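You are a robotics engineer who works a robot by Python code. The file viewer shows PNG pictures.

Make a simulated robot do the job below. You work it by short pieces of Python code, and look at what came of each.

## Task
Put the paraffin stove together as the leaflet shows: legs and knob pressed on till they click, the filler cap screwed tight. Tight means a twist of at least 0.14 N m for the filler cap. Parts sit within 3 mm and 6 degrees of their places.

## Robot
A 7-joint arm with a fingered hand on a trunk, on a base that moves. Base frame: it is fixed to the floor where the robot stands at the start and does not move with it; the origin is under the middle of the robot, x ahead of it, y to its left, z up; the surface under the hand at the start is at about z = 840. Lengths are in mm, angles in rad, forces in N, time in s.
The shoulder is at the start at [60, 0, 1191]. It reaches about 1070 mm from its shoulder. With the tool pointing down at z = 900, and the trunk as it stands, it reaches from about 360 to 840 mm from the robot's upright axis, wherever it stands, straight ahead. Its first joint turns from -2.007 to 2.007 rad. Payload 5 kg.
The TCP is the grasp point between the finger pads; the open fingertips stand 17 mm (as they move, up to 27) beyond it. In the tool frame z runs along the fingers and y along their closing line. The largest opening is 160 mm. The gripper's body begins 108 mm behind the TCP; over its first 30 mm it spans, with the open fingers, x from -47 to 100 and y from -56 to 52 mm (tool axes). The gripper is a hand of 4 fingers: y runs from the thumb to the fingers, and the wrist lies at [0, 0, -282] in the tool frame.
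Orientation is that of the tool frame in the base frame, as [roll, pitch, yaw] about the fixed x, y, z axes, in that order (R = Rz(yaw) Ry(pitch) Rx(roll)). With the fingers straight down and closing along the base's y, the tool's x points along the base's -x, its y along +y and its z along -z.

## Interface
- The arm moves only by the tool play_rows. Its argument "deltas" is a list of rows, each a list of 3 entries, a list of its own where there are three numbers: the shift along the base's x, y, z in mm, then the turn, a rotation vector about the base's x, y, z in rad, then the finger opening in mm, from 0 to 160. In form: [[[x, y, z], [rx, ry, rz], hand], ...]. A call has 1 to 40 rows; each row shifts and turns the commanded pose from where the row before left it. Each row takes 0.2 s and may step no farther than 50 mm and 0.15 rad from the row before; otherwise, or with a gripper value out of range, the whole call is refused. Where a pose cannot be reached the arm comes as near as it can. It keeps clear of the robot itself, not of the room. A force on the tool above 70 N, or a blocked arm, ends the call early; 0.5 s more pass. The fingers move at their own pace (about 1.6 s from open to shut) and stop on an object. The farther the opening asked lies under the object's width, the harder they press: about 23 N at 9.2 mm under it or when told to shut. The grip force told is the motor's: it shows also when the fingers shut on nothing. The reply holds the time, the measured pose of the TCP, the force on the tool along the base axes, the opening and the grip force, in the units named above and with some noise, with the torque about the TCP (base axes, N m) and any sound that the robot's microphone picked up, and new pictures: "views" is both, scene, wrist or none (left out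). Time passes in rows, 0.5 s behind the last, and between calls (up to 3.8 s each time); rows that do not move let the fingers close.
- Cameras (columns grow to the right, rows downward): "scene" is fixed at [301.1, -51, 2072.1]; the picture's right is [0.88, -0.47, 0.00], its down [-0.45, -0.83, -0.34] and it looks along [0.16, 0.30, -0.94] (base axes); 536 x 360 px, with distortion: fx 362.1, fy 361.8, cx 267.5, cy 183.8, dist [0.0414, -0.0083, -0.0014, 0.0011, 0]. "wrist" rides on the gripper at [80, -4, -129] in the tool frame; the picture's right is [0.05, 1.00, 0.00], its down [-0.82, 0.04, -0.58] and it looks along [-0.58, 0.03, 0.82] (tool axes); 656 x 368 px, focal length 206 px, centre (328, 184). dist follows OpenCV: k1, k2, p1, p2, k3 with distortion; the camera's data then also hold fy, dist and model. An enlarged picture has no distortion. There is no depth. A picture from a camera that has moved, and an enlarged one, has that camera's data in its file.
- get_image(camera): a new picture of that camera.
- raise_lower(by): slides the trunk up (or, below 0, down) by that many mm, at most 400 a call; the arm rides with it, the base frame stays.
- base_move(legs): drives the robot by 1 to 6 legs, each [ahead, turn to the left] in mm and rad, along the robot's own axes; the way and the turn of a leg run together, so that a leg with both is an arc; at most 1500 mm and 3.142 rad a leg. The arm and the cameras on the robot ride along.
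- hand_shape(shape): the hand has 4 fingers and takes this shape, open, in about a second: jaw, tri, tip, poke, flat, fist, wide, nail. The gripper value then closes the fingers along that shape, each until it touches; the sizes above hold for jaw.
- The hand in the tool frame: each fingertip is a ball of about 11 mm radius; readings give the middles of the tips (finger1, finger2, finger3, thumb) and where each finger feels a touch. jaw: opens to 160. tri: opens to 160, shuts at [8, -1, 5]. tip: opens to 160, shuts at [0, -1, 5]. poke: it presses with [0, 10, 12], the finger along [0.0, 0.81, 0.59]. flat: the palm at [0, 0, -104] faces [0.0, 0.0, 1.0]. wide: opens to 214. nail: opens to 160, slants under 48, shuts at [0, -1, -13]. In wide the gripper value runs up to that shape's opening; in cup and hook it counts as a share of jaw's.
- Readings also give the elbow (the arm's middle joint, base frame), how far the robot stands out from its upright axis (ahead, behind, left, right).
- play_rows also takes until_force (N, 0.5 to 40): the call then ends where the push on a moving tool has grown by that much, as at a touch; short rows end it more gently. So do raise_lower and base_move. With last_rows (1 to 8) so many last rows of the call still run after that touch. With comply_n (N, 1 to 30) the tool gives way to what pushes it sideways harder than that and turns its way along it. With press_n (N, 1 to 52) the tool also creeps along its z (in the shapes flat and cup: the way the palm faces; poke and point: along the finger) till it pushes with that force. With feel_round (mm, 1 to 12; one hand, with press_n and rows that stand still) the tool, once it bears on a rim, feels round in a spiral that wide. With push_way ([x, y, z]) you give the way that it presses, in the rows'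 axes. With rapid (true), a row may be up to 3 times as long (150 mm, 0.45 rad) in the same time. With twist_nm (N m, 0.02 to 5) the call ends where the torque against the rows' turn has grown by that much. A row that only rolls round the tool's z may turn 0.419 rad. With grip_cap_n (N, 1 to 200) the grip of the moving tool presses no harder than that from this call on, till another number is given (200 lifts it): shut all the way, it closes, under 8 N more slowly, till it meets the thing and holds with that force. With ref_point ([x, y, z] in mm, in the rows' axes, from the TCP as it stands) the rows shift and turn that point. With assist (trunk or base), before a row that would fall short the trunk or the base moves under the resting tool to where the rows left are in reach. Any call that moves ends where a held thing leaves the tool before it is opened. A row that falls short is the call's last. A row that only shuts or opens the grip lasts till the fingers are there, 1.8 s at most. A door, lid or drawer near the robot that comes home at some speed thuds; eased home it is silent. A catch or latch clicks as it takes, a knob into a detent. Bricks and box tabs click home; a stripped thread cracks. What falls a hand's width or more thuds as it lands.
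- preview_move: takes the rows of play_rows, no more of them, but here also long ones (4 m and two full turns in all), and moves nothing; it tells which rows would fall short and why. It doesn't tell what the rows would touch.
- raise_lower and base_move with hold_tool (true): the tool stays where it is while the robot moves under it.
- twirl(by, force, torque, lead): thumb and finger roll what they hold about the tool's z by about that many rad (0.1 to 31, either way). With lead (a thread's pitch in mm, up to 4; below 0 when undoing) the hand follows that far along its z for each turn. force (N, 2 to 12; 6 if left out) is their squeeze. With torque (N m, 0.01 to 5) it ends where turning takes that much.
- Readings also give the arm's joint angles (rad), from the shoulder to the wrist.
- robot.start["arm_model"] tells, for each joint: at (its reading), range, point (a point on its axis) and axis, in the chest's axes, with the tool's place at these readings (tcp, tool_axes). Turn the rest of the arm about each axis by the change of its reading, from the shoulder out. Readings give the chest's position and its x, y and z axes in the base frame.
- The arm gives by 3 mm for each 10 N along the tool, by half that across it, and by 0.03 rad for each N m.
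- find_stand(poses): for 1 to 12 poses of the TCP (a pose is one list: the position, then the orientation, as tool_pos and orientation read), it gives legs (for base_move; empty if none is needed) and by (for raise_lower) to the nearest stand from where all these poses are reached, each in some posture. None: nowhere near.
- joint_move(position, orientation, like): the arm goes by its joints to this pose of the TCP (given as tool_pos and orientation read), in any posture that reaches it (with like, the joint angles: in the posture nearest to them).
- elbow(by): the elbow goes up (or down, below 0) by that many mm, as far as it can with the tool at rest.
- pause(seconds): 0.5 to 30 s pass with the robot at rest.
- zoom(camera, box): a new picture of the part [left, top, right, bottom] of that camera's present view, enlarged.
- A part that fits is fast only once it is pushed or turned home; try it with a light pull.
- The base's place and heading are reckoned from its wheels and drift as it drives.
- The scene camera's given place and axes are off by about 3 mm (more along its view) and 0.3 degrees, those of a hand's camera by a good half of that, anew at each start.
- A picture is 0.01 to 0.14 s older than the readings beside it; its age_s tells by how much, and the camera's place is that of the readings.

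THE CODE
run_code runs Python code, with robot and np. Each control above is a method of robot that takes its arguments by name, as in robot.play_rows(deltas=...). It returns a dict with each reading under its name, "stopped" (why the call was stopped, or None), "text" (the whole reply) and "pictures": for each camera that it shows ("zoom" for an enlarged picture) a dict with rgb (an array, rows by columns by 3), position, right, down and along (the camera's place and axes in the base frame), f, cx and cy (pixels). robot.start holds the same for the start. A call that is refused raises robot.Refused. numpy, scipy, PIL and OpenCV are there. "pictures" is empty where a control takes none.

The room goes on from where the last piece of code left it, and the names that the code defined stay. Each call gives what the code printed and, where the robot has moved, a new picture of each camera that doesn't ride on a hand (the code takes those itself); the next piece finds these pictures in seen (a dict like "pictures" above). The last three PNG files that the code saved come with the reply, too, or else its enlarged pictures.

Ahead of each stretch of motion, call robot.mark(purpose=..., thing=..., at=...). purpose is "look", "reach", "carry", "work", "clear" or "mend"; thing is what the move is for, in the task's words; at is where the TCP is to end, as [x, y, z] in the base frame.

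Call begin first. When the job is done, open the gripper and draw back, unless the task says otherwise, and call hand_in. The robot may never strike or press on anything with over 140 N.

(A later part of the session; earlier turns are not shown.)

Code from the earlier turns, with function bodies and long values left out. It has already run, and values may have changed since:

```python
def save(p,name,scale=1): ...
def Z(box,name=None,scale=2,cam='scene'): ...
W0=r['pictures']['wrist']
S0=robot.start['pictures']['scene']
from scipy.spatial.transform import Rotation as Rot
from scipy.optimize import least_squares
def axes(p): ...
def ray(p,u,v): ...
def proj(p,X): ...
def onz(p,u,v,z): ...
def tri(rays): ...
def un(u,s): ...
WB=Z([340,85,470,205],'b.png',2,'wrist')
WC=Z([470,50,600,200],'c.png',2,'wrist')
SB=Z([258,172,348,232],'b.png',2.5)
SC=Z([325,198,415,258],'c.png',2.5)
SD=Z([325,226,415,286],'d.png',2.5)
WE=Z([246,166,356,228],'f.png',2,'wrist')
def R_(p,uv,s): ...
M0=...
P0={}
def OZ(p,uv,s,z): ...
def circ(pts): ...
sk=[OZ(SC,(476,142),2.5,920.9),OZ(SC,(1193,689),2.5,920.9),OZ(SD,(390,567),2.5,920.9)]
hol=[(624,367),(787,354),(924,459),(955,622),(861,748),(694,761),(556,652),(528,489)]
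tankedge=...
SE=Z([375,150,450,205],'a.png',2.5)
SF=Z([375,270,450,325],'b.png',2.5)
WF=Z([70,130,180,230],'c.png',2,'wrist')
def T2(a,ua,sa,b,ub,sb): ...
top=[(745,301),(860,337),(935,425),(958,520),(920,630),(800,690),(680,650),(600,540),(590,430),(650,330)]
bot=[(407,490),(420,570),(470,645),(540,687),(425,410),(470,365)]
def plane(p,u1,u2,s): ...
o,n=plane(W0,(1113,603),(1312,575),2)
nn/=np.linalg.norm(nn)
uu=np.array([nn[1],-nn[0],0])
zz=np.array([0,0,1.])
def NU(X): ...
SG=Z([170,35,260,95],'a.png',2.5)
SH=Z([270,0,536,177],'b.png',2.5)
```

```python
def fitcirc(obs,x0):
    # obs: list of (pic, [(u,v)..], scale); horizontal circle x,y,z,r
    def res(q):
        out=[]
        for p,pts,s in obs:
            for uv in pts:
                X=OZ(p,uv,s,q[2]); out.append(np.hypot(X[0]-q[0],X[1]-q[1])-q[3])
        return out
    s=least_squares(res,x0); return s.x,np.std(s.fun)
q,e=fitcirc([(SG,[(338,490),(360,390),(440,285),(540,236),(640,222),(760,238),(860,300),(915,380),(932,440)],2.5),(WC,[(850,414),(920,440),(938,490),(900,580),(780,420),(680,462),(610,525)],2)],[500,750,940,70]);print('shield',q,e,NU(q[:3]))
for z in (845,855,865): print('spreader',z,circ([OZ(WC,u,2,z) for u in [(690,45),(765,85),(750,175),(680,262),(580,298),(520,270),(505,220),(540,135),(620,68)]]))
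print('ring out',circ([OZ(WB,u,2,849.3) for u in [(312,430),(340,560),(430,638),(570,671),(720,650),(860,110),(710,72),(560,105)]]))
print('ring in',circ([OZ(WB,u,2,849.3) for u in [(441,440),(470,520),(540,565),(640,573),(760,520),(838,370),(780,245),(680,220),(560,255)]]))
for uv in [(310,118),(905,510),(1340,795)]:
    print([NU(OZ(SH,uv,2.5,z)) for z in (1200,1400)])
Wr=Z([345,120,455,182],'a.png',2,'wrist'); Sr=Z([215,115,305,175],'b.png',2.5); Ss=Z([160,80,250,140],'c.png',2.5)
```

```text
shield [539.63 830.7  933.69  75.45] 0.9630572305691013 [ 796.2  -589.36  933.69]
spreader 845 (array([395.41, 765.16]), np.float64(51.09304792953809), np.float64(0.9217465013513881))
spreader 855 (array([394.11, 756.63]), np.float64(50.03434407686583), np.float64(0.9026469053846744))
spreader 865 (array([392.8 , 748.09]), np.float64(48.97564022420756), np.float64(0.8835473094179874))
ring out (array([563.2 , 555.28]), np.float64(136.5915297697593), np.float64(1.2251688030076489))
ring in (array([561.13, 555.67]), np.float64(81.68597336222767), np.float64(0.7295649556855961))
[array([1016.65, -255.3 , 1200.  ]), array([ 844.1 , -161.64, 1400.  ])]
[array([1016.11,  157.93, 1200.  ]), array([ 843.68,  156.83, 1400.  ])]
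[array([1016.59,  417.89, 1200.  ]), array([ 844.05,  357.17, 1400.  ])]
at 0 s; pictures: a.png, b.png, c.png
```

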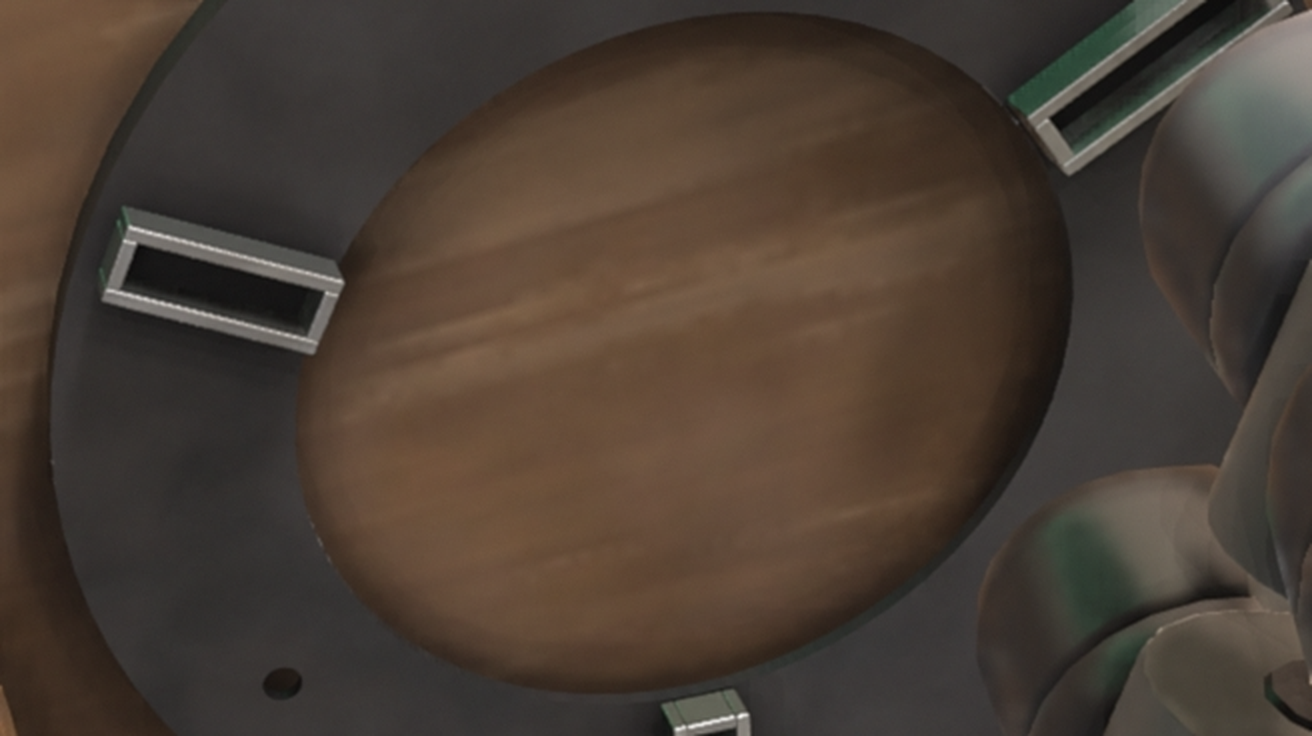

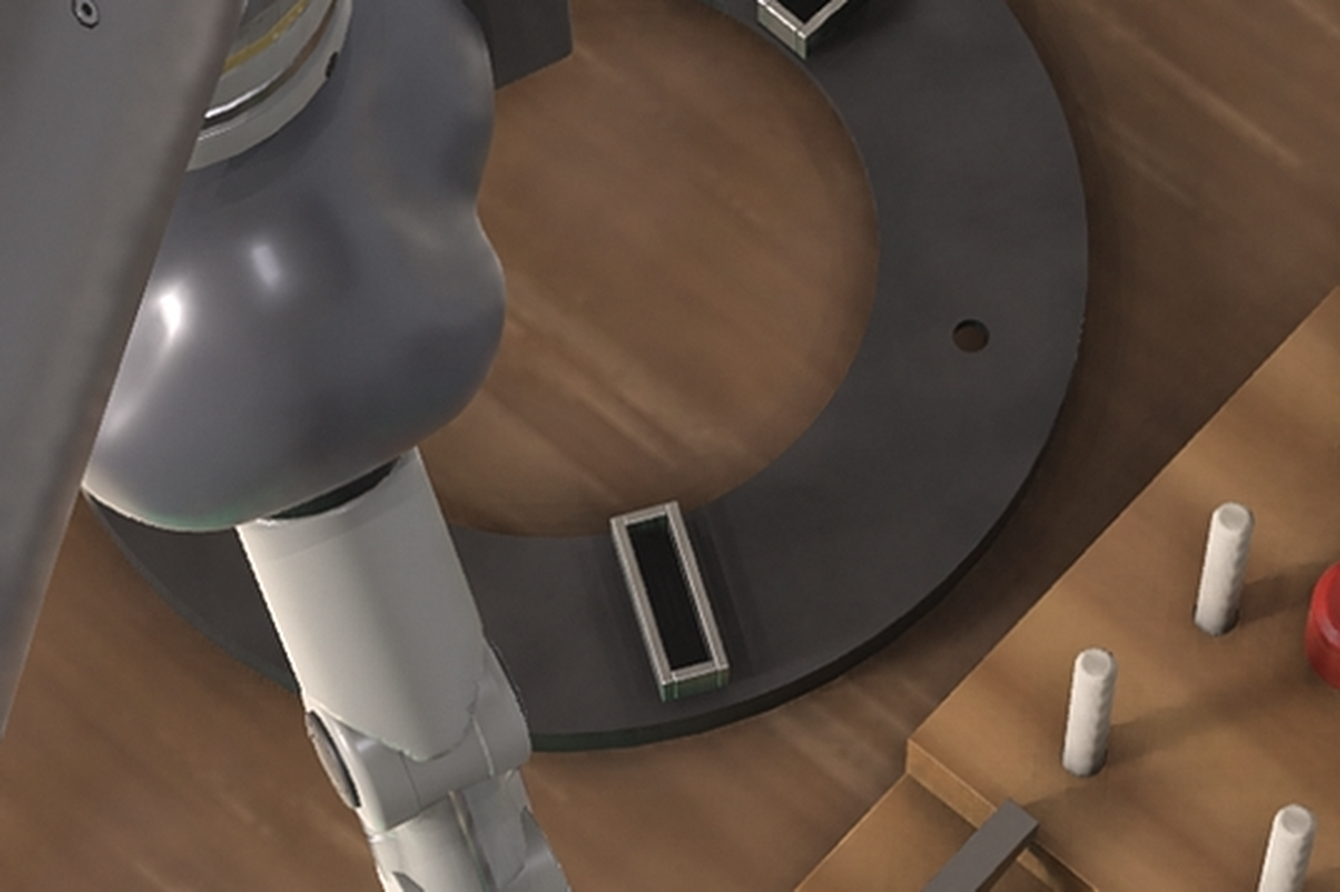

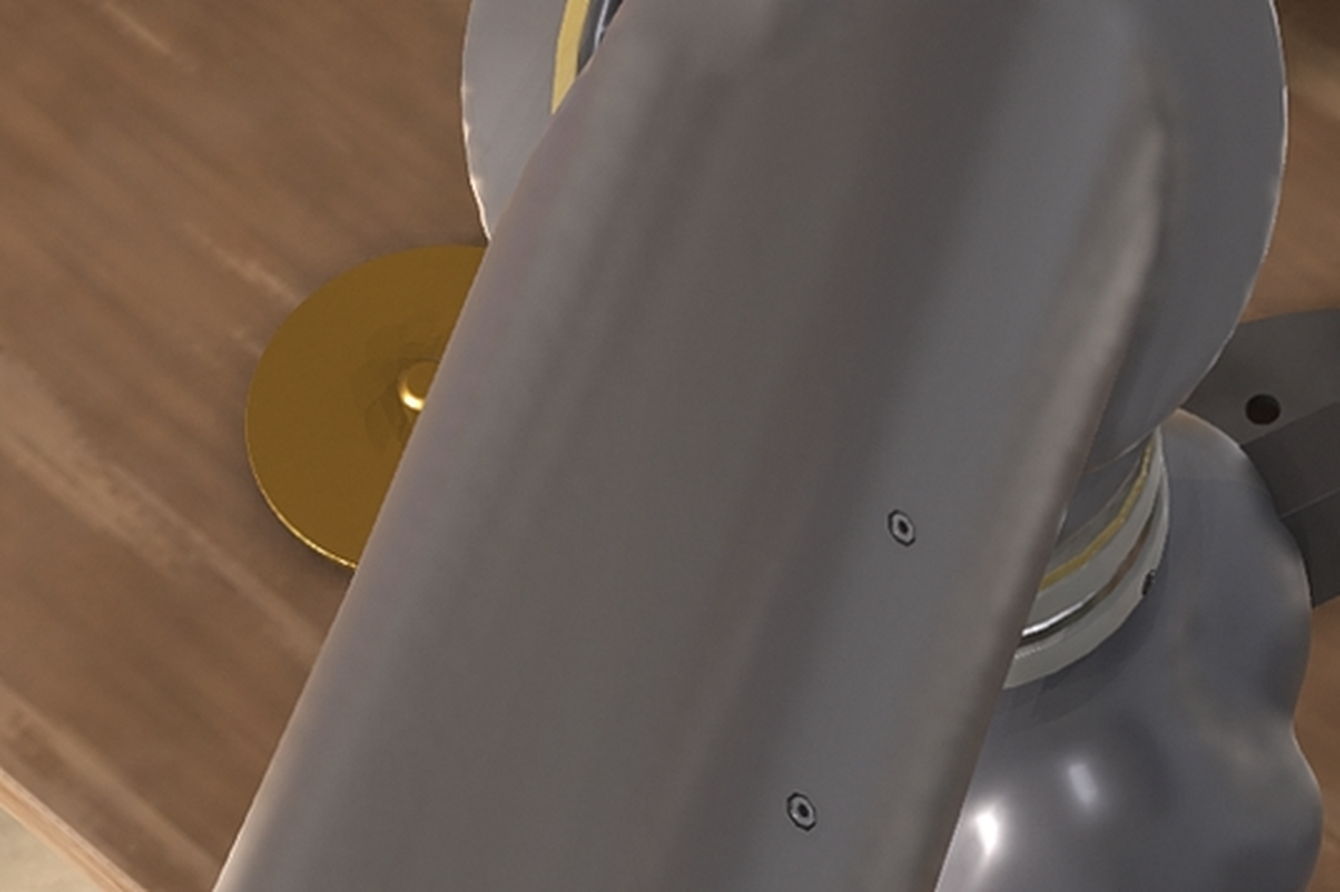

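```python
LOG=[]
def show(r,keys=('time_s','tool_pos','orientation','contact_force','moment','grip_width','finger_force','stopped')):
    print({k:r.get(k) for k in keys}); 
    extra=[l for l in r['text'].split('\n') if not any(l.startswith(k) for k in ('time_s','tool_pos','orientation','contact_force','moment','grip_width','finger_force','shape','elbow','trunk','robot x','stands','chest','joint','fingertips'))]
    if extra: print('  ',' | '.join(extra))
robot.mark(purpose='reach',thing='knob',at=[682,359,885])
r=robot.hand_shape(shape='tip'); print(r['text']); last=r
W1=robot.get_image(camera='wrist')['pictures']['wrist']; save(W1,'a.png',2); print(W1['position'],W1['right'],W1['along'])
S1=Z([170,40,320,200],'b.png',2.5)
```

```text
time_s: 0.9
tool_pos: [413.4, 356.8, 1199.1]
orientation: [3.141, 0.0, -3.141]
contact_force: [-0.2, 0.4, 0.3]
moment: [-0.02, 0.01, 0.01]
grip_width: 159.9
finger_force: 0.1
shape: tip
fingertips: [[30.8, 123.9, -13.9], [0.4, 89.3, 7.1], [-30.4, 123.9, -14.0], [0.3, -92.7, 4.3]]
joint angles: [-0.257, 0.234, 0.625, 1.684, -0.581, 1.506, -1.1]
elbow: [170.0, 52.0, 1559.7]
trunk travel left (down, up): [-800.0, 190.0]
robot x, y, heading: [4.5, 1.4, -0.0]
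stands out: [475.0, 302.0, 495.0, 345.0]
chest position: [-0.3, 0.0, 1191.0]
chest axes: [[1.0, 0.0, 0.0], [0.0, 1.0, -0.0002], [0.0, 0.0002, 1.0]]
[ 332.5  353.2 1327.6] [-0.05  1.    0.  ] [ 0.58  0.03 -0.82]
at 1 s; pictures: scene, a.png, b.png
```

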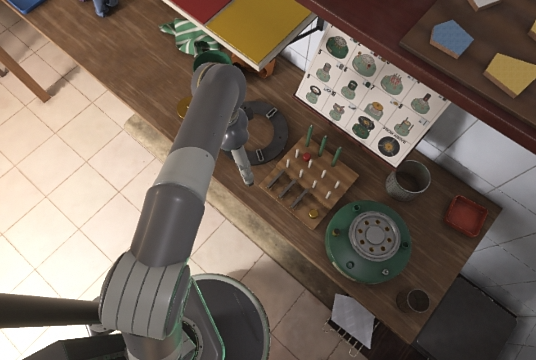

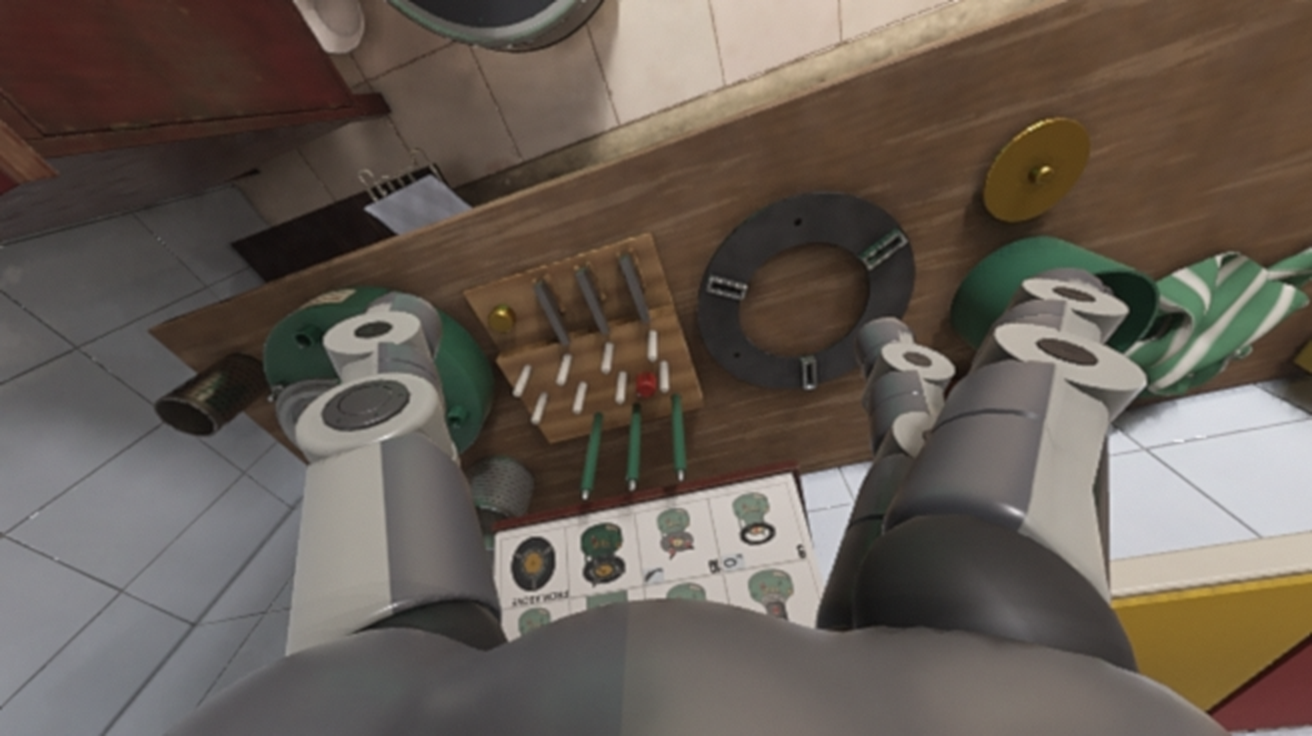

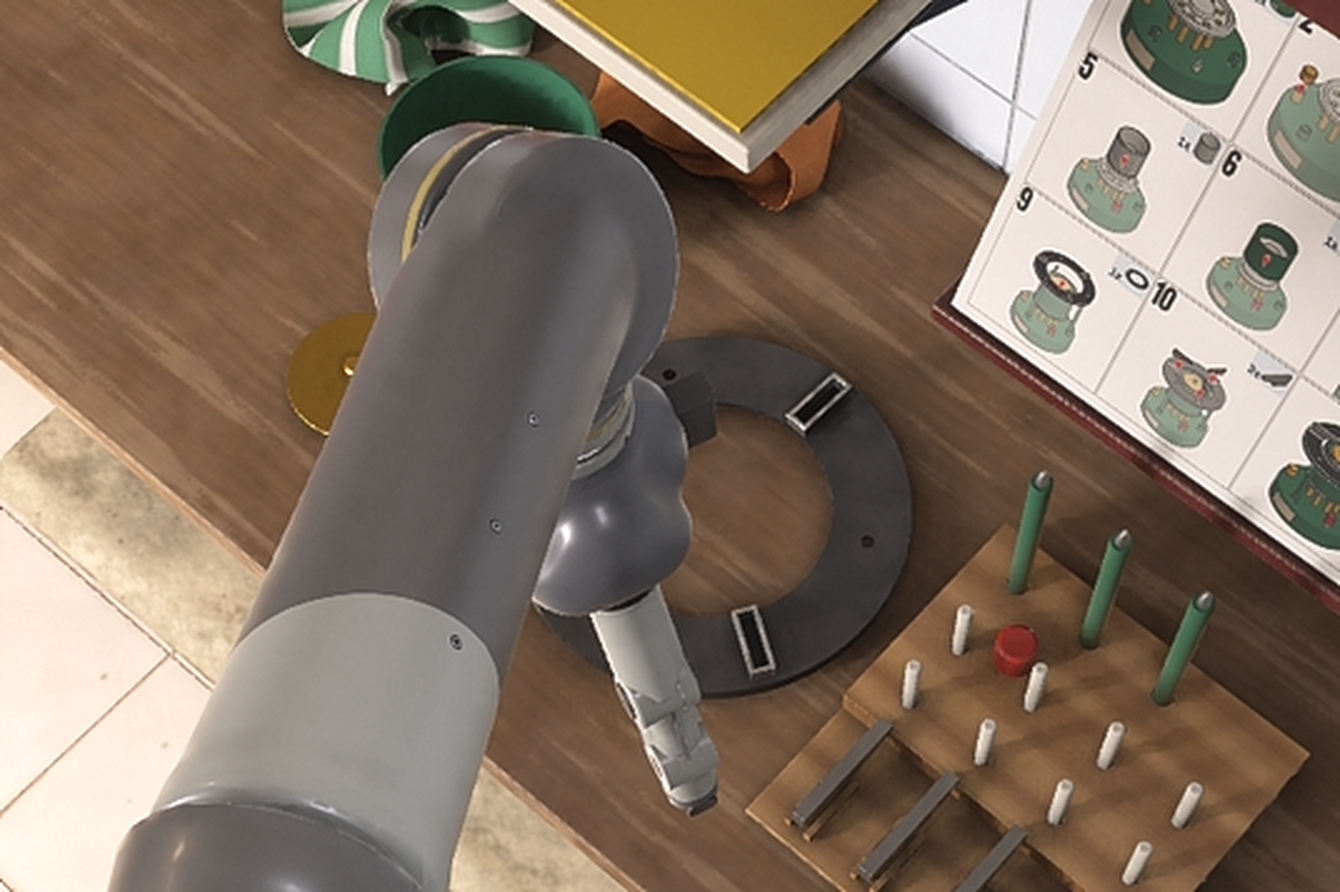

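```python
def Rof(r): return Rot.from_euler('xyz',r['orientation']).as_matrix()
def RT(az,tx=0,ty=0):
    """tool pointing down, tool y at azimuth az (deg); tx: wrist leans toward tool +x (camera side); ty: wrist leans toward tool +y"""
    a=np.radians(az); y=np.array([np.cos(a),np.sin(a),0]); z=np.array([0,0,-1.]); x=np.cross(y,z)
    return np.c_[x,y,z]@Rot.from_euler('y',-tx,degrees=True).as_matrix()@Rot.from_euler('x',ty,degrees=True).as_matrix()
PIN=np.array([0,-1,5.5])
def tcp_for(pinch,R): return np.array(pinch,float)-R@PIN
state={'grip':160.}
def curP(): return np.array(last['tool_pos'],float)
def curR(): return Rof(last)
def rows_for(wps,p0=None,R0=None,g0=None,smooth=0.4,w=0.6):
    """wps: (pos,R,grip,speed); grip is commanded from the start of that stretch"""
    p=curP() if p0 is None else np.array(p0,float); R=curR() if R0 is None else R0; g=state['grip'] if g0 is None else g0
    dt=0.02; P=[p];Q=[Rot.from_matrix(R).as_quat()];G=[g]
    for (pn,Rn,gn,v) in wps:
        pn=p if pn is None else np.array(pn,float); Rn=R if Rn is None else Rn; g=g if gn is None else gn
        rv=Rot.from_matrix(Rn@R.T).as_rotvec(); T=max(np.linalg.norm(pn-p)/v,np.linalg.norm(rv)/w,0.04); n=int(np.ceil(T/dt))
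        for i in range(1,n+1):
            P.append(p+(pn-p)*i/n); q=(Rot.from_rotvec(rv*i/n)*Rot.from_matrix(R)).as_quat()
            if q@Q[-1]<0:q=-q
            Q.append(q);G.append(g)
        p,R=pn,Rn
    P=np.array(P);Q=np.array(Q); k=max(1,int(round(smooth/dt)))
    def sm(A):
        B=np.r_[np.repeat(A[:1],k-1,0),A,np.repeat(A[-1:],k-1,0)]; c=np.cumsum(np.r_[np.zeros((1,A.shape[1])),B],0); return (c[k:]-c[:-k])/k
    P=sm(P);Q=sm(Q);G=[G[0]]*(k//2)+G+[G[-1]]*(k-1-k//2)
    N=int(np.ceil((len(P)-1)/10)); idx=np.round(np.linspace(0,len(P)-1,N+1)).astype(int)
    rows=[]
    for a,b in zip(idx[:-1],idx[1:]):
        rv=(Rot.from_quat(Q[b])*Rot.from_quat(Q[a]).inv()).as_rotvec()
        rows.append([[float(x) for x in P[b]-P[a]],[float(x) for x in rv],float(G[b])])
    return rows
def play(rows,quiet=False,**kw):
    global last
    r=robot.play_rows(deltas=rows,**kw); last=r; state['grip']=rows[-1][2]; LOG.append(r)
    if not quiet or r['stopped']: show(r)
    return r
def go(wps,quiet=False,smooth=0.4,w=0.6,**kw):
    rows=rows_for(wps,smooth=smooth,w=w)
    for i in range(0,len(rows),40):
        r=play(rows[i:i+40],quiet=quiet,**kw)
        if r['stopped']: break
    return r
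def prev(wps):
    rows=rows_for(wps,smooth=0.02); 
    if len(rows)>40:
        rows=[];p=curP();R=curR()
        for pn,Rn,g,v in wps:
            pn=p if pn is None else np.array(pn,float);Rn=R if Rn is None else Rn
            rows.append([list(map(float,pn-p)),list(map(float,Rot.from_matrix(Rn@R.T).as_rotvec())),state['grip']]);p,R=pn,Rn
    print(robot.preview_move(deltas=rows)['text'])
AZU=np.degrees(np.arctan2(-uu[1],-uu[0])); print(AZU)
Rk=RT(AZU,16); print(Rk, 'wrist dir',NU(-Rk[:,2]))
knob=P0['knob'].copy()
pk=np.array([knob[0],knob[1],879])+2*nn
Rs=RT(160,16); sp=np.array([685.4,-108.8,930])
prev([(tcp_for(pk+[0,0,110],Rk),Rk,37,200),(tcp_for(pk,Rk),Rk,37,100),(tcp_for(pk+[0,0,140],Rk),Rk,37,100),(tcp_for(sp+[0,0,80],Rs),Rs,37,200),(tcp_for(sp,Rs),Rs,37,200)])
for k in ('knob','B1','B2','L1','L2'): print(k,NU(P0[k]))
print('knob dia', np.linalg.norm(OZ(WE,(857,335),2,884)-OZ(WE,(977,335),2,884)),'cap dia',np.linalg.norm(OZ(SB,(759,615),2.5,863)-OZ(SB,(902,615),2.5,863)),'wick',np.linalg.norm(OZ(WE,(933,150),2,917)-OZ(WE,(980,150),2,917)))
```

```text
110.48229688977015
[[-0.9  -0.35  0.26]
 [-0.34  0.94  0.1 ]
 [-0.28  0.   -0.96]] wrist dir [-0.28  0.    0.96]
every row is in reach
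fingertips at the last pose, as now bent (base frame): [[556.0, -100.0, 940.0], [600.0, -79.0, 928.0], [576.0, -45.0, 956.0], [771.0, -142.0, 931.0]]
knob [764.42 -97.29 886.98]
B1 [ 746.76 -128.58  918.22]
B2 [746.67 -68.41 918.53]
L1 [ 807.61 -128.5  1011.74]
L2 [ 807.61  -68.21 1011.79]
knob dia 27.643358469720937 cap dia 33.187532353902014 wick 9.495109027606672
at 1 s; pictures: scene
```

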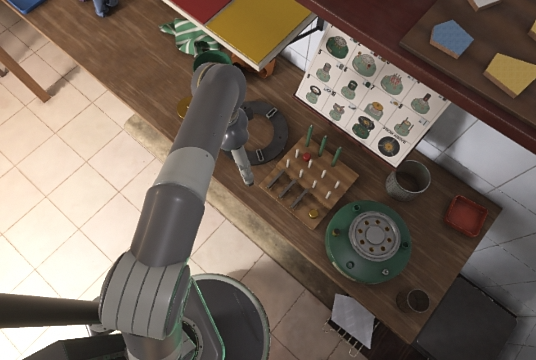

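```python
robot.mark(purpose='reach',thing='knob',at=list(map(float,tcp_for(pk,Rk))))
r=go([(tcp_for(pk+[0,0,130]-45*nn,Rk),Rk,38,220),(tcp_for(pk+[0,0,70],Rk),Rk,38,140)])
print(r['fingertips'],r['joint angles'], 'target',tcp_for(pk+[0,0,70],Rk))
def wrist(name=None):
    p=robot.get_image(camera='wrist')['pictures']['wrist']; p['tcp']=curP(); p['R']=curR()
    if name: save(p,name,2)
    return p
def wz(X,wpx=110,name=None,w0=None):
    """enlarged hand picture round world point X"""
    w0=w0 or wrist(); u,v=proj(w0,X)[0]; h=wpx*368/656
    l=min(max(u-wpx/2,0),656-wpx); t=min(max(v-h/2,0),368-h)
    p=Z([float(l),float(t),float(l+wpx),float(t+h)],name,2,'wrist'); p['tcp']=curP(); p['R']=curR(); return p
W2=wrist('a.png'); W2z=wz(knob,220,'b.png',W2)
```

```text
{'time_s': 3.8, 'tool_pos': [681.6, 357.4, 953.1], 'orientation': [3.14, 0.276, -2.782], 'contact_force': [-0.2, 0.1, 0.1], 'moment': [0.0, -0.02, -0.03], 'grip_width': 39.9, 'finger_force': 9.6, 'stopped': None}
[[29.3, 121.1, -11.6], [-0.2, 29.0, 6.1], [-29.8, 120.9, -12.6], [0.3, -33.5, 4.2]] [-0.248, 0.848, 0.452, 1.426, -0.806, 0.836, -1.227] target [682.15 359.73 954.29]
at 4 s; pictures: scene, a.png, b.png
```

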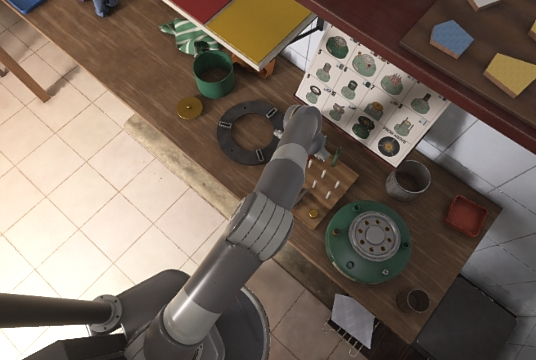

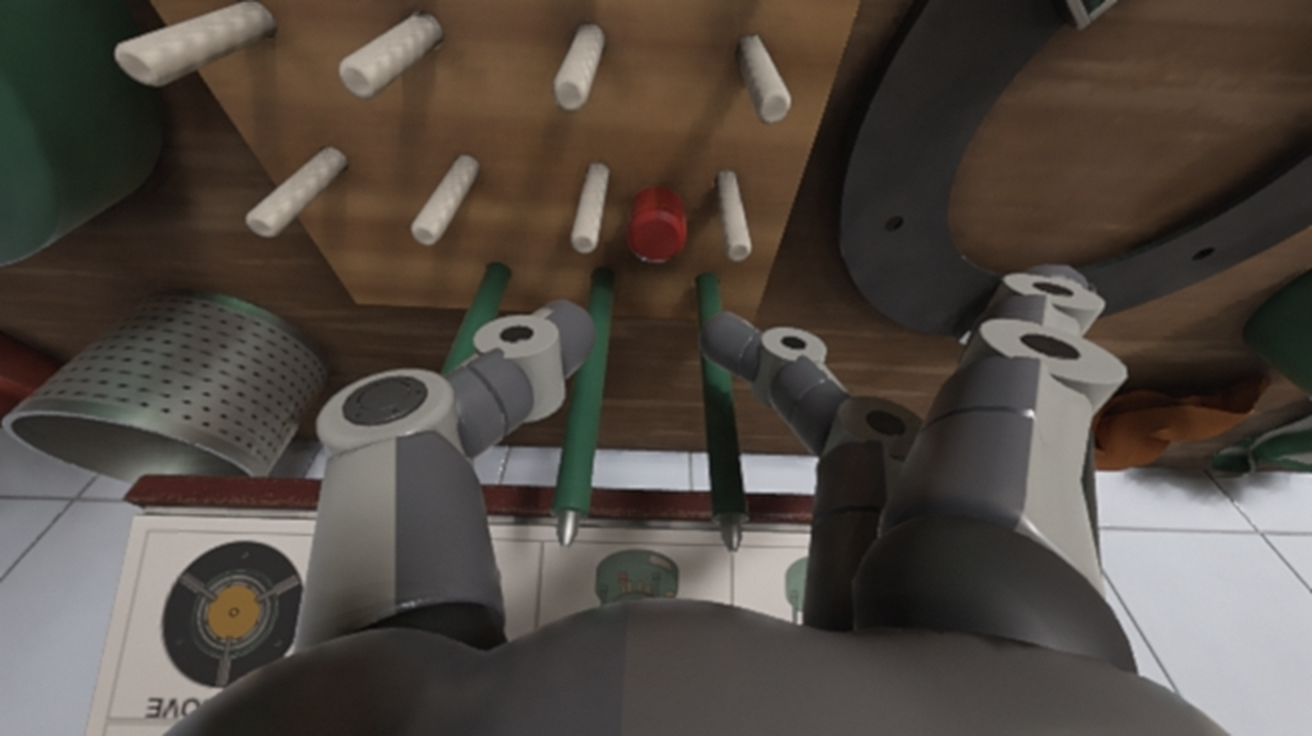

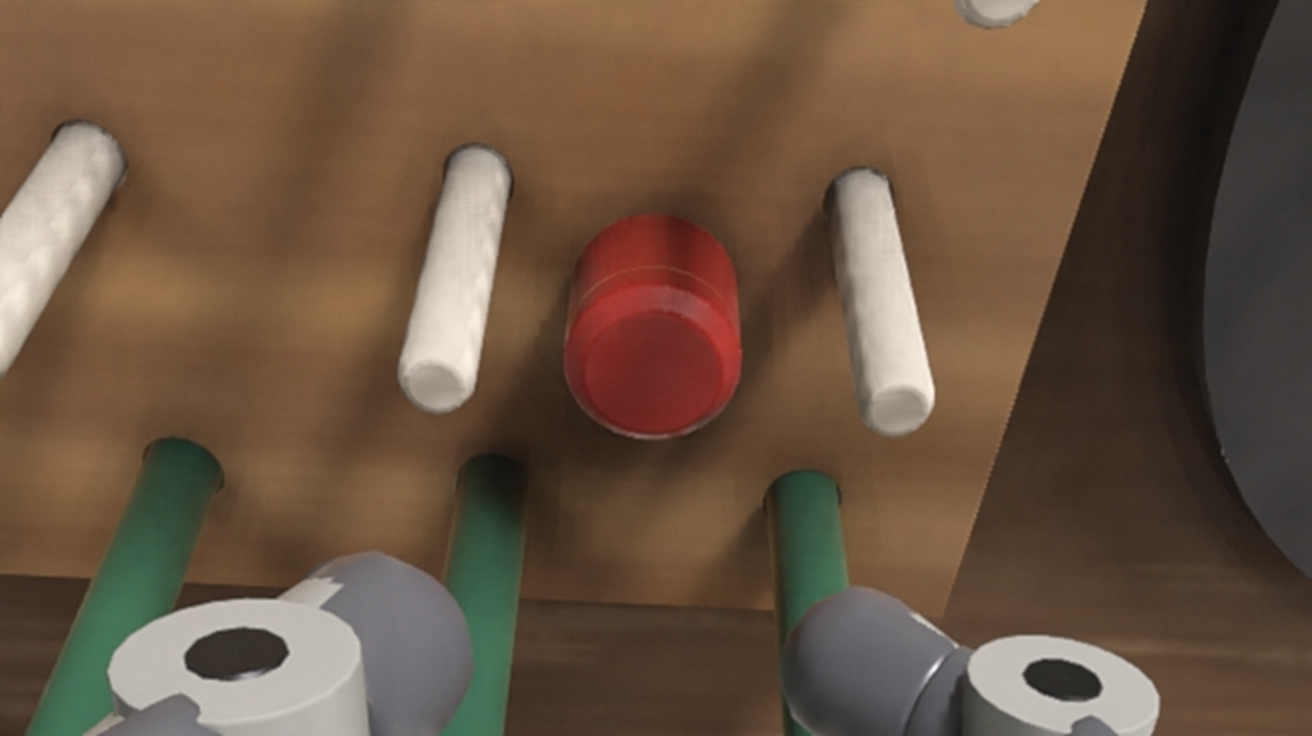

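```python
OBS=[]   # (pic, station, name, u, v, sigma)
def add(p,st,d,s,sig=0.8):
    for k,uv in d.items(): OBS.append((p,st,k,un(uv[0],s),un(uv[1],s),sig))
for k,(a,ua,b,ub) in M0.items(): add(a,'S',{k:ua},2.5,0.7); add(b,'w0',{k:ub},2,0.8)
add(SD,'S',{'sockF':(390,567),'spin':(922,671)},2.5,0.7); add(WF,'w0',{'sockF':(853,295),'spin':(733,510)},2,1.0)
add(W2,'w2',dict(F1=(772,106),F2=(569,94),F3=(355,79),F4=(134,62),B3=(425,232),B4=(260,223),L1=(734,546),L2=(565,542),ringH=(894,223)),2,0.7)
add(W2z,'w2',dict(B1=(900,407),B2=(436,383),knob=(654,371)),2,0.8)
CAL={'w':np.zeros(6),'s':np.zeros(6)}
def corr(p,c,e=None):
    A=axes(p); q=dict(p); pos=np.array(p['position'],float)+A@c[:3]; A2=A@Rot.from_rotvec(c[3:]*1e-3).as_matrix()
    if e is not None: pos=pos+e[:3]; A2=Rot.from_rotvec(e[3:]*1e-3).as_matrix()@A2
    q['position']=pos;q['right'],q['down'],q['along']=A2.T; return q
def isS(p): return abs(p['position'][2]-2072.1)<30
def C(p): return corr(p,CAL['s'] if isS(p) else CAL['w'])
def bundle(extra=None,verbose=True):
    from collections import defaultdict
    by=defaultdict(list)
    for o in OBS: by[o[2]].append(o)
    names=[k for k in by if len({o[1] for o in by[k]})>1]
    X0=np.array([tri([ray(C(o[0]),o[3],o[4]) for o in by[k]])[0] for k in names])
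    sts=sorted({o[1] for o in OBS if o[1]!='S'}); ni={k:i for i,k in enumerate(names)}
    grp=defaultdict(list)
    for o in OBS:
        if o[2] in ni: grp[id(o[0])].append(o)
    G=[(g[0][0],g[0][1],np.array([ni[o[2]] for o in g]),np.array([[o[3],o[4]] for o in g]),np.array([o[5] for o in g])) for g in grp.values()]
    ns=len(sts)
    def res(x):
        cw,cs=x[:6],x[6:12];E=x[12:12+6*ns].reshape(-1,6);X=x[12+6*ns:].reshape(-1,3);out=[]
        for p,st,ii,uv,sg in G:
            q=corr(p,cs) if st=='S' else corr(p,cw,E[sts.index(st)])
            out.append(((proj(q,X[ii])-uv)/sg[:,None]).ravel())
        out+= [cw/[1.7,1.7,1.7,3,3,3],cs/[3,3,5,5,5,5],(E/[.25,.25,.25,.7,.7,.7]).ravel()]
        if extra: out.append(extra(dict(zip(names,X))))
        return np.concatenate(out)
    s=least_squares(res,np.r_[CAL['w'],CAL['s'],np.zeros(6*ns),X0.ravel()],loss='soft_l1',f_scale=2)
    x=s.x; CAL['w']=x[:6];CAL['s']=x[6:12]; cov=np.linalg.inv(s.jac.T@s.jac); sd=np.sqrt(np.diag(cov))
    if verbose:
        print('rms',np.sqrt(np.mean(s.fun**2)),'w',x[:6],'+-',sd[:6],'\ns',x[6:12],'+-',sd[6:12])
        for st,e in zip(sts,x[12:12+6*ns].reshape(-1,6)): print(st,e)
    return dict(zip(names,x[12+6*ns:].reshape(-1,3))),dict(zip(names,sd[12+6*ns:].reshape(-1,3)))
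P,SDv=bundle()
for k in ['knob','B1','B2','F1','F4','B4','L1','L2','cap','spin','sockF','sockL','plFL','blkFL']: print(k,P[k],SDv[k],P[k]-P0.get(k,P[k]))
# fingertip balls in the picture against the readings
ft=np.array(last['fingertips']); 
for i in (1,3):
    X=curP()+curR()@ft[i]; print(proj(C(W2z),X)*2+.5, proj(W2z,X)*2+.5, 'r px',11/np.linalg.norm(X-W2z['position'])*W2z['f']*2)
```

```text
rms 0.3975881228291838 w [ 0.3   0.54 -0.16 -1.04  0.78 -0.06] +- [1.44 1.58 1.45 1.61 1.6  2.44] 
s [-0.86  0.32  0.96  0.42  0.56  1.57] +- [2.5  2.4  2.68 2.02 2.14 2.48]
w0 [ 0.04 -0.03  0.04  0.08 -0.19 -0.25]
w2 [-0.03  0.03 -0.04 -0.16  0.09  0.26]
knob [682.05 358.77 888.48] [1.6  1.53 2.13] [0.   0.15 1.5 ]
B1 [654.23 381.89 920.38] [1.47 1.5  2.  ] [-0.32  0.13  2.16]
B2 [675.54 325.66 920.02] [1.58 1.52 2.04] [0.01 0.3  1.49]
F1 [607.78 364.33 919.47] [1.48 1.5  2.05] [0.3  0.08 0.65]
F4 [669.82 195.5  920.73] [1.6  1.67 1.9 ] [-0.29  0.36  0.93]
B4 [716.53 212.87 920.31] [1.63 1.65 1.93] [-0.13  0.33  0.84]
L1 [ 711.38  403.16 1012.63] [1.41 1.47 1.78] [-0.21  0.19  0.89]
L2 [ 732.42  346.5  1012.9 ] [1.45 1.49 1.76] [-0.26  0.01  1.11]
cap [599.39 168.65 866.98] [1.74 1.75 2.18] [0.08 0.46 0.83]
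spin [ 685.04 -108.18  930.79] [2.06 2.15 2.28] [0. 0. 0.]
sockF [601.83 -38.07 922.6 ] [1.94 2.02 2.24] [0. 0. 0.]
sockL [718.64 107.14 921.94] [1.84 1.8  2.31] [-0.04  0.58  1.08]
plFL [483.1  354.91 842.93] [1.7  1.75 3.21] [0.66 0.54 0.53]
blkFL [572.26 387.99 865.51] [1.63 1.56 2.4 ] [0.28 0.29 1.15]
[[865.93 654.79]] [[869.45 660.2 ]] r px 84.31055338169318
[[372.83 637.06]] [[375.98 642.61]] r px 85.417352746291
at 4 s; pictures: none, as the robot has not moved
```

```python
knob=P['knob']; pk=np.array([knob[0],knob[1],880])+1.8*nn
r=go([(tcp_for(pk,Rk),Rk,None,60)],until_force=3)
print(r['fingertips'],'target',tcp_for(pk,Rk))
W3=wrist('a.png'); W3z=wz(knob,220,'b.png',W3)
```

```text
{'time_s': 7.2, 'tool_pos': [682.0, 360.7, 887.0], 'orientation': [-3.139, 0.282, -2.787], 'contact_force': [0.2, 0.2, 0.1], 'moment': [-0.01, 0.03, 0.03], 'grip_width': 38.2, 'finger_force': 0.0, 'stopped': None}
   touch: [-, [5.3, 27.7, 19.1], -, [7.8, -35.3, 18.2]]
[[29.7, 123.1, -12.1], [-0.2, 29.0, 6.1], [-30.4, 123.5, -13.0], [0.3, -31.8, 3.4]] target [681.97 359.81 885.29]
at 7 s; pictures: scene, a.png, b.png
```

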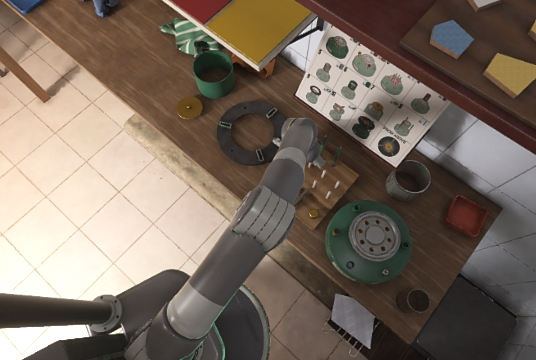

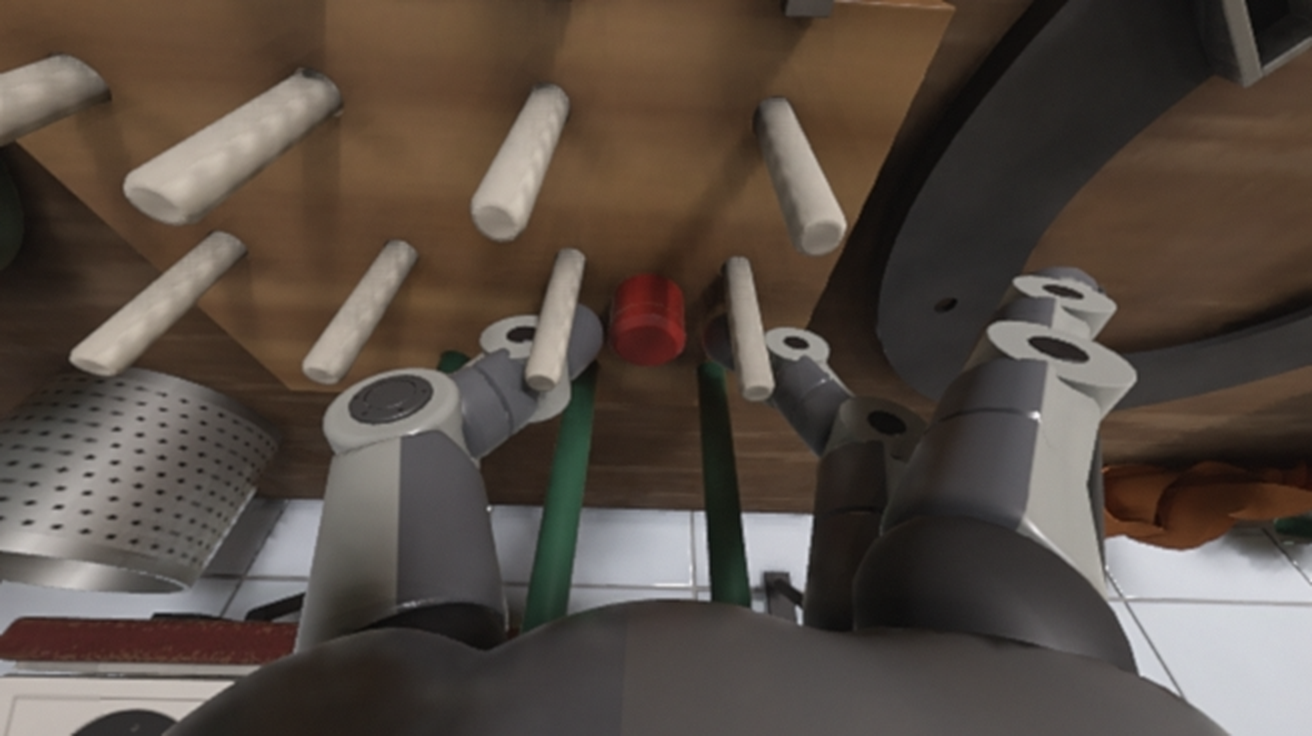

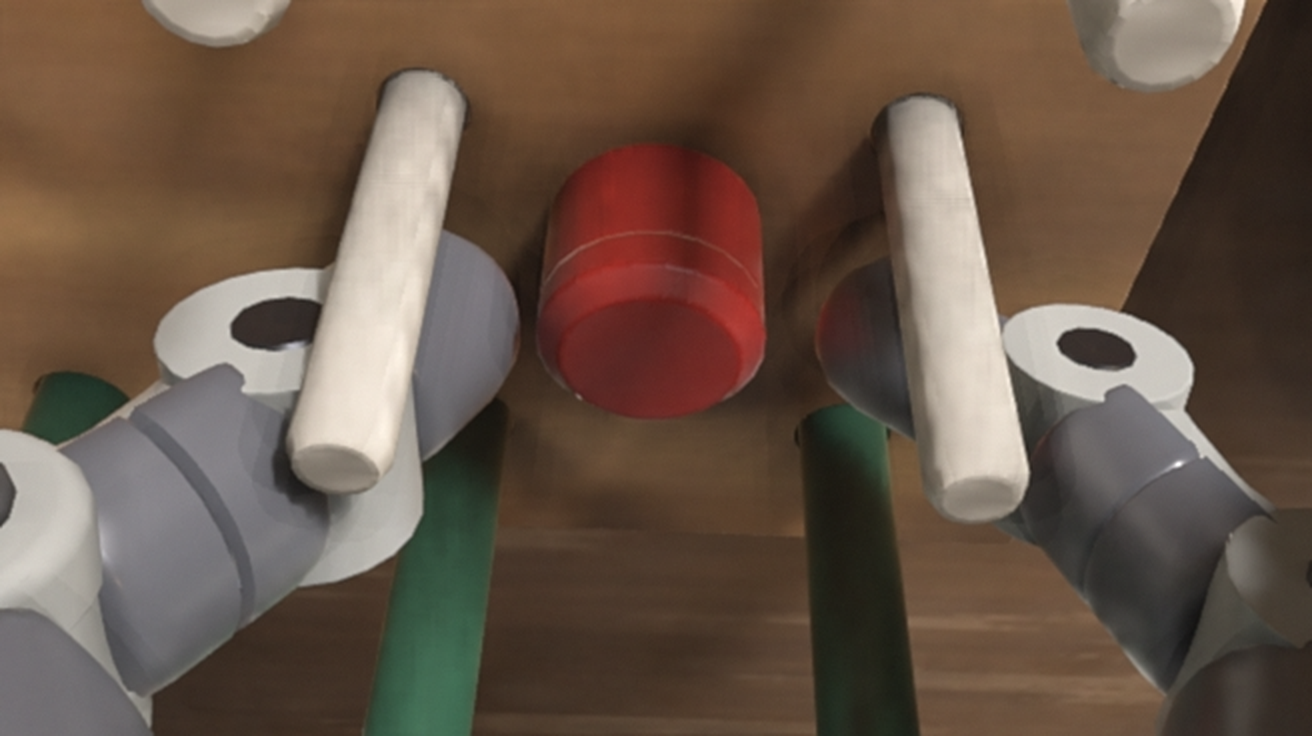

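```python
PIN=np.array([0,0,5.])
add(W3,'w3',dict(F1=(821,236),F2=(495,221),F3=(156,205),B3=(321,374),B4=(92,366),ringH=(945,304),blkFL=(952,7)),2,0.8)
add(W3z,'w3',dict(B1=(979,497),B2=(337,467),knob=(651,358)),2,0.9)
add(W3z,'w3',dict(B1b=(917,128),B2b=(423,104)),2,2.5)
add(W2z,'w2',dict(B1b=(860,198),B2b=(478,175)),2,2.0)
P,SDv=bundle()
for k in ['knob','B1','B2','B1b','B2b','F1','L1','blkFL','blkBL','ringH','cap']: print(k,P[k],SDv[k])
print('knob in tool',curR().T@(P['knob']-curP()))
for k,uv in (('B1',(979,497)),('B2',(337,467)),('knob',(651,358))): print(k,proj(C(W3z),P[k])*2+.5,uv)
```

```text
rms 0.425246980090187 w [ 0.27  0.23 -0.24 -0.34 -0.1  -0.77] +- [1.42 1.53 1.45 1.47 1.43 2.34] 
s [-0.78  0.28  0.2  -0.28  0.42  1.12] +- [2.42 2.37 2.51 1.93 2.02 2.42]
w0 [ 0.03 -0.03  0.06  0.08 -0.27 -0.15]
w2 [-0.12 -0.11 -0.21 -0.36  0.32  0.29]
w3 [ 0.09  0.14  0.13  0.12 -0.13 -0.14]
knob [681.75 358.27 887.89] [1.48 1.47 1.8 ]
B1 [653.96 381.45 919.73] [1.38 1.44 1.72]
B2 [675.56 325.09 918.92] [1.46 1.46 1.73]
B1b [654.57 381.6  863.16] [1.52 1.49 2.05]
B2b [675.53 324.79 863.53] [1.59 1.51 2.01]
F1 [607.1  363.87 919.42] [1.4  1.45 1.82]
L1 [ 711.13  402.84 1012.06] [1.36 1.44 1.7 ]
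blkFL [571.94 387.44 864.53] [1.41 1.47 1.88]
blkBL [726.21 444.91 864.47] [1.62 1.48 2.13]
ringH [642.58 482.79 849.77] [1.4  1.57 2.08]
cap [599.09 167.96 866.55] [1.67 1.66 2.02]
knob in tool [ 0.79 -2.19 -1.15]
B1 [[980.   499.28]] (979, 497)
B2 [[339.12 470.12]] (337, 467)
knob [[651.7  359.78]] (651, 358)
at 7 s; pictures: none, as the robot has not moved
```

```python
d=2.0*uu-1.0*nn
r=play([[list(map(float,d)),[0,0,0],38.],[[0,0,0],[0,0,0],16.],[[0,0,0],[0,0,0],16.]])
print(r['fingertips'])
W4=wrist(); W4z=wz(knob,160,'b.png',W4)
```

```text
{'time_s': 8.5, 'tool_pos': [682.1, 357.8, 885.3], 'orientation': [-3.141, 0.28, -2.789], 'contact_force': [0.4, -0.2, -0.1], 'moment': [-0.03, 0.01, -0.02], 'grip_width': 24.5, 'finger_force': 11.9, 'stopped': None}
   mean force: [0.19, -0.09, -0.04] | touch: [-, [2.7, 12.9, 3.5], -, [2.1, -14.2, 1.5]]
[[30.6, 108.3, -1.3], [0.5, 20.6, 5.7], [-30.0, 108.8, -2.0], [0.1, -24.6, 3.0]]
at 8 s; pictures: scene, b.png
```

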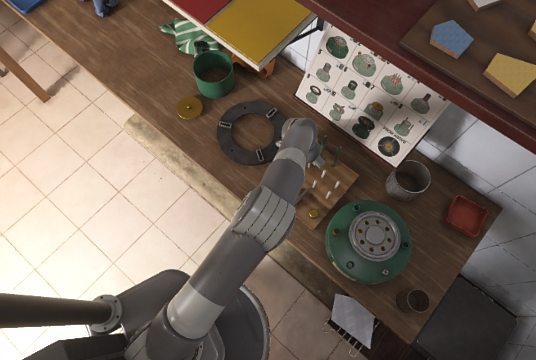

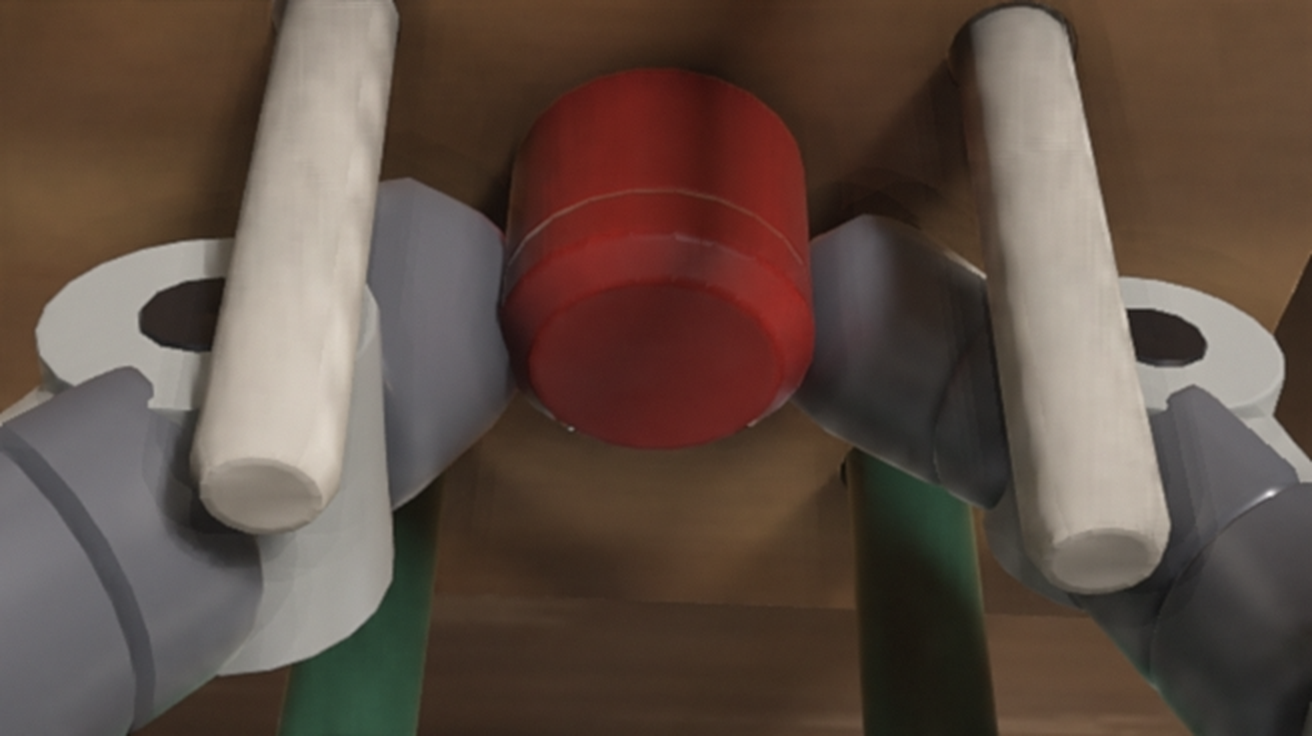

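```python
def circ_at(p,pts,z,s=2): return circ([OZ(C(p),u,s,z) for u in pts])
c,rr,e=circ_at(W4z,[(529,365),(560,305),(655,280),(750,305),(779,365),(745,425),(655,448),(565,422)],887.9); print(c,rr,e)
for zb in (862,863.5,865): print(zb,circ_at(W4z,[(515,155),(545,110),(600,78),(660,68),(720,80),(770,112),(800,160)],zb))
held={'top':curR().T@(np.r_[c,887.9]-curP()),'axis':curR().T@zz}; print(held)
def tcp_held(X,R,key='top'): return np.array(X,float)-R@held[key]
Rs=RT(160,16); sp=P['spin']
robot.mark(purpose='carry',thing='knob',at=list(map(float,tcp_held(sp+[0,0,12],Rs))))
p0=curP()
r=go([(p0+[0,0,25],None,None,50),(p0+[0,0,75],None,None,110),(p0+[0,0,125]-60*nn,None,None,180),(np.array([640,60,1040.]),RT(140,16),None,220),(tcp_held(sp+[0,0,95],Rs),Rs,None,200),(tcp_held(sp+[0,0,60],Rs),Rs,None,100)])
W5=wrist('a.png'); W5z=wz(curP()+curR()@held['top'],160,'b.png',W5); W5s=wz(sp,110,'c.png',W5)
```

```text
[682.93 359.28] 11.364250706903968 0.16480389542048418
862 (array([684.56, 359.66]), np.float64(14.380339193477118), np.float64(0.09651212683992769))
863.5 (array([683.28, 359.16]), np.float64(14.209041301815628), np.float64(0.09536247914213103))
865 (array([682.01, 358.66]), np.float64(14.037743410156855), np.float64(0.09421283144429535))
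{'top': array([-1.95,  1.1 , -2.14]), 'axis': array([-0.28, -0.  , -0.96])}
{'time_s': 13.3, 'tool_pos': [684.4, -108.9, 988.6], 'orientation': [-3.14, 0.284, -1.919], 'contact_force': [0.3, -1.0, -0.4], 'moment': [-0.05, 0.02, 0.02], 'grip_width': 23.2, 'finger_force': 18.2, 'stopped': None}
   touch: [-, [2.5, 14.4, 4.2], -, [1.8, -13.8, 2.1]]
at 13 s; pictures: scene, a.png, b.png, c.png
```

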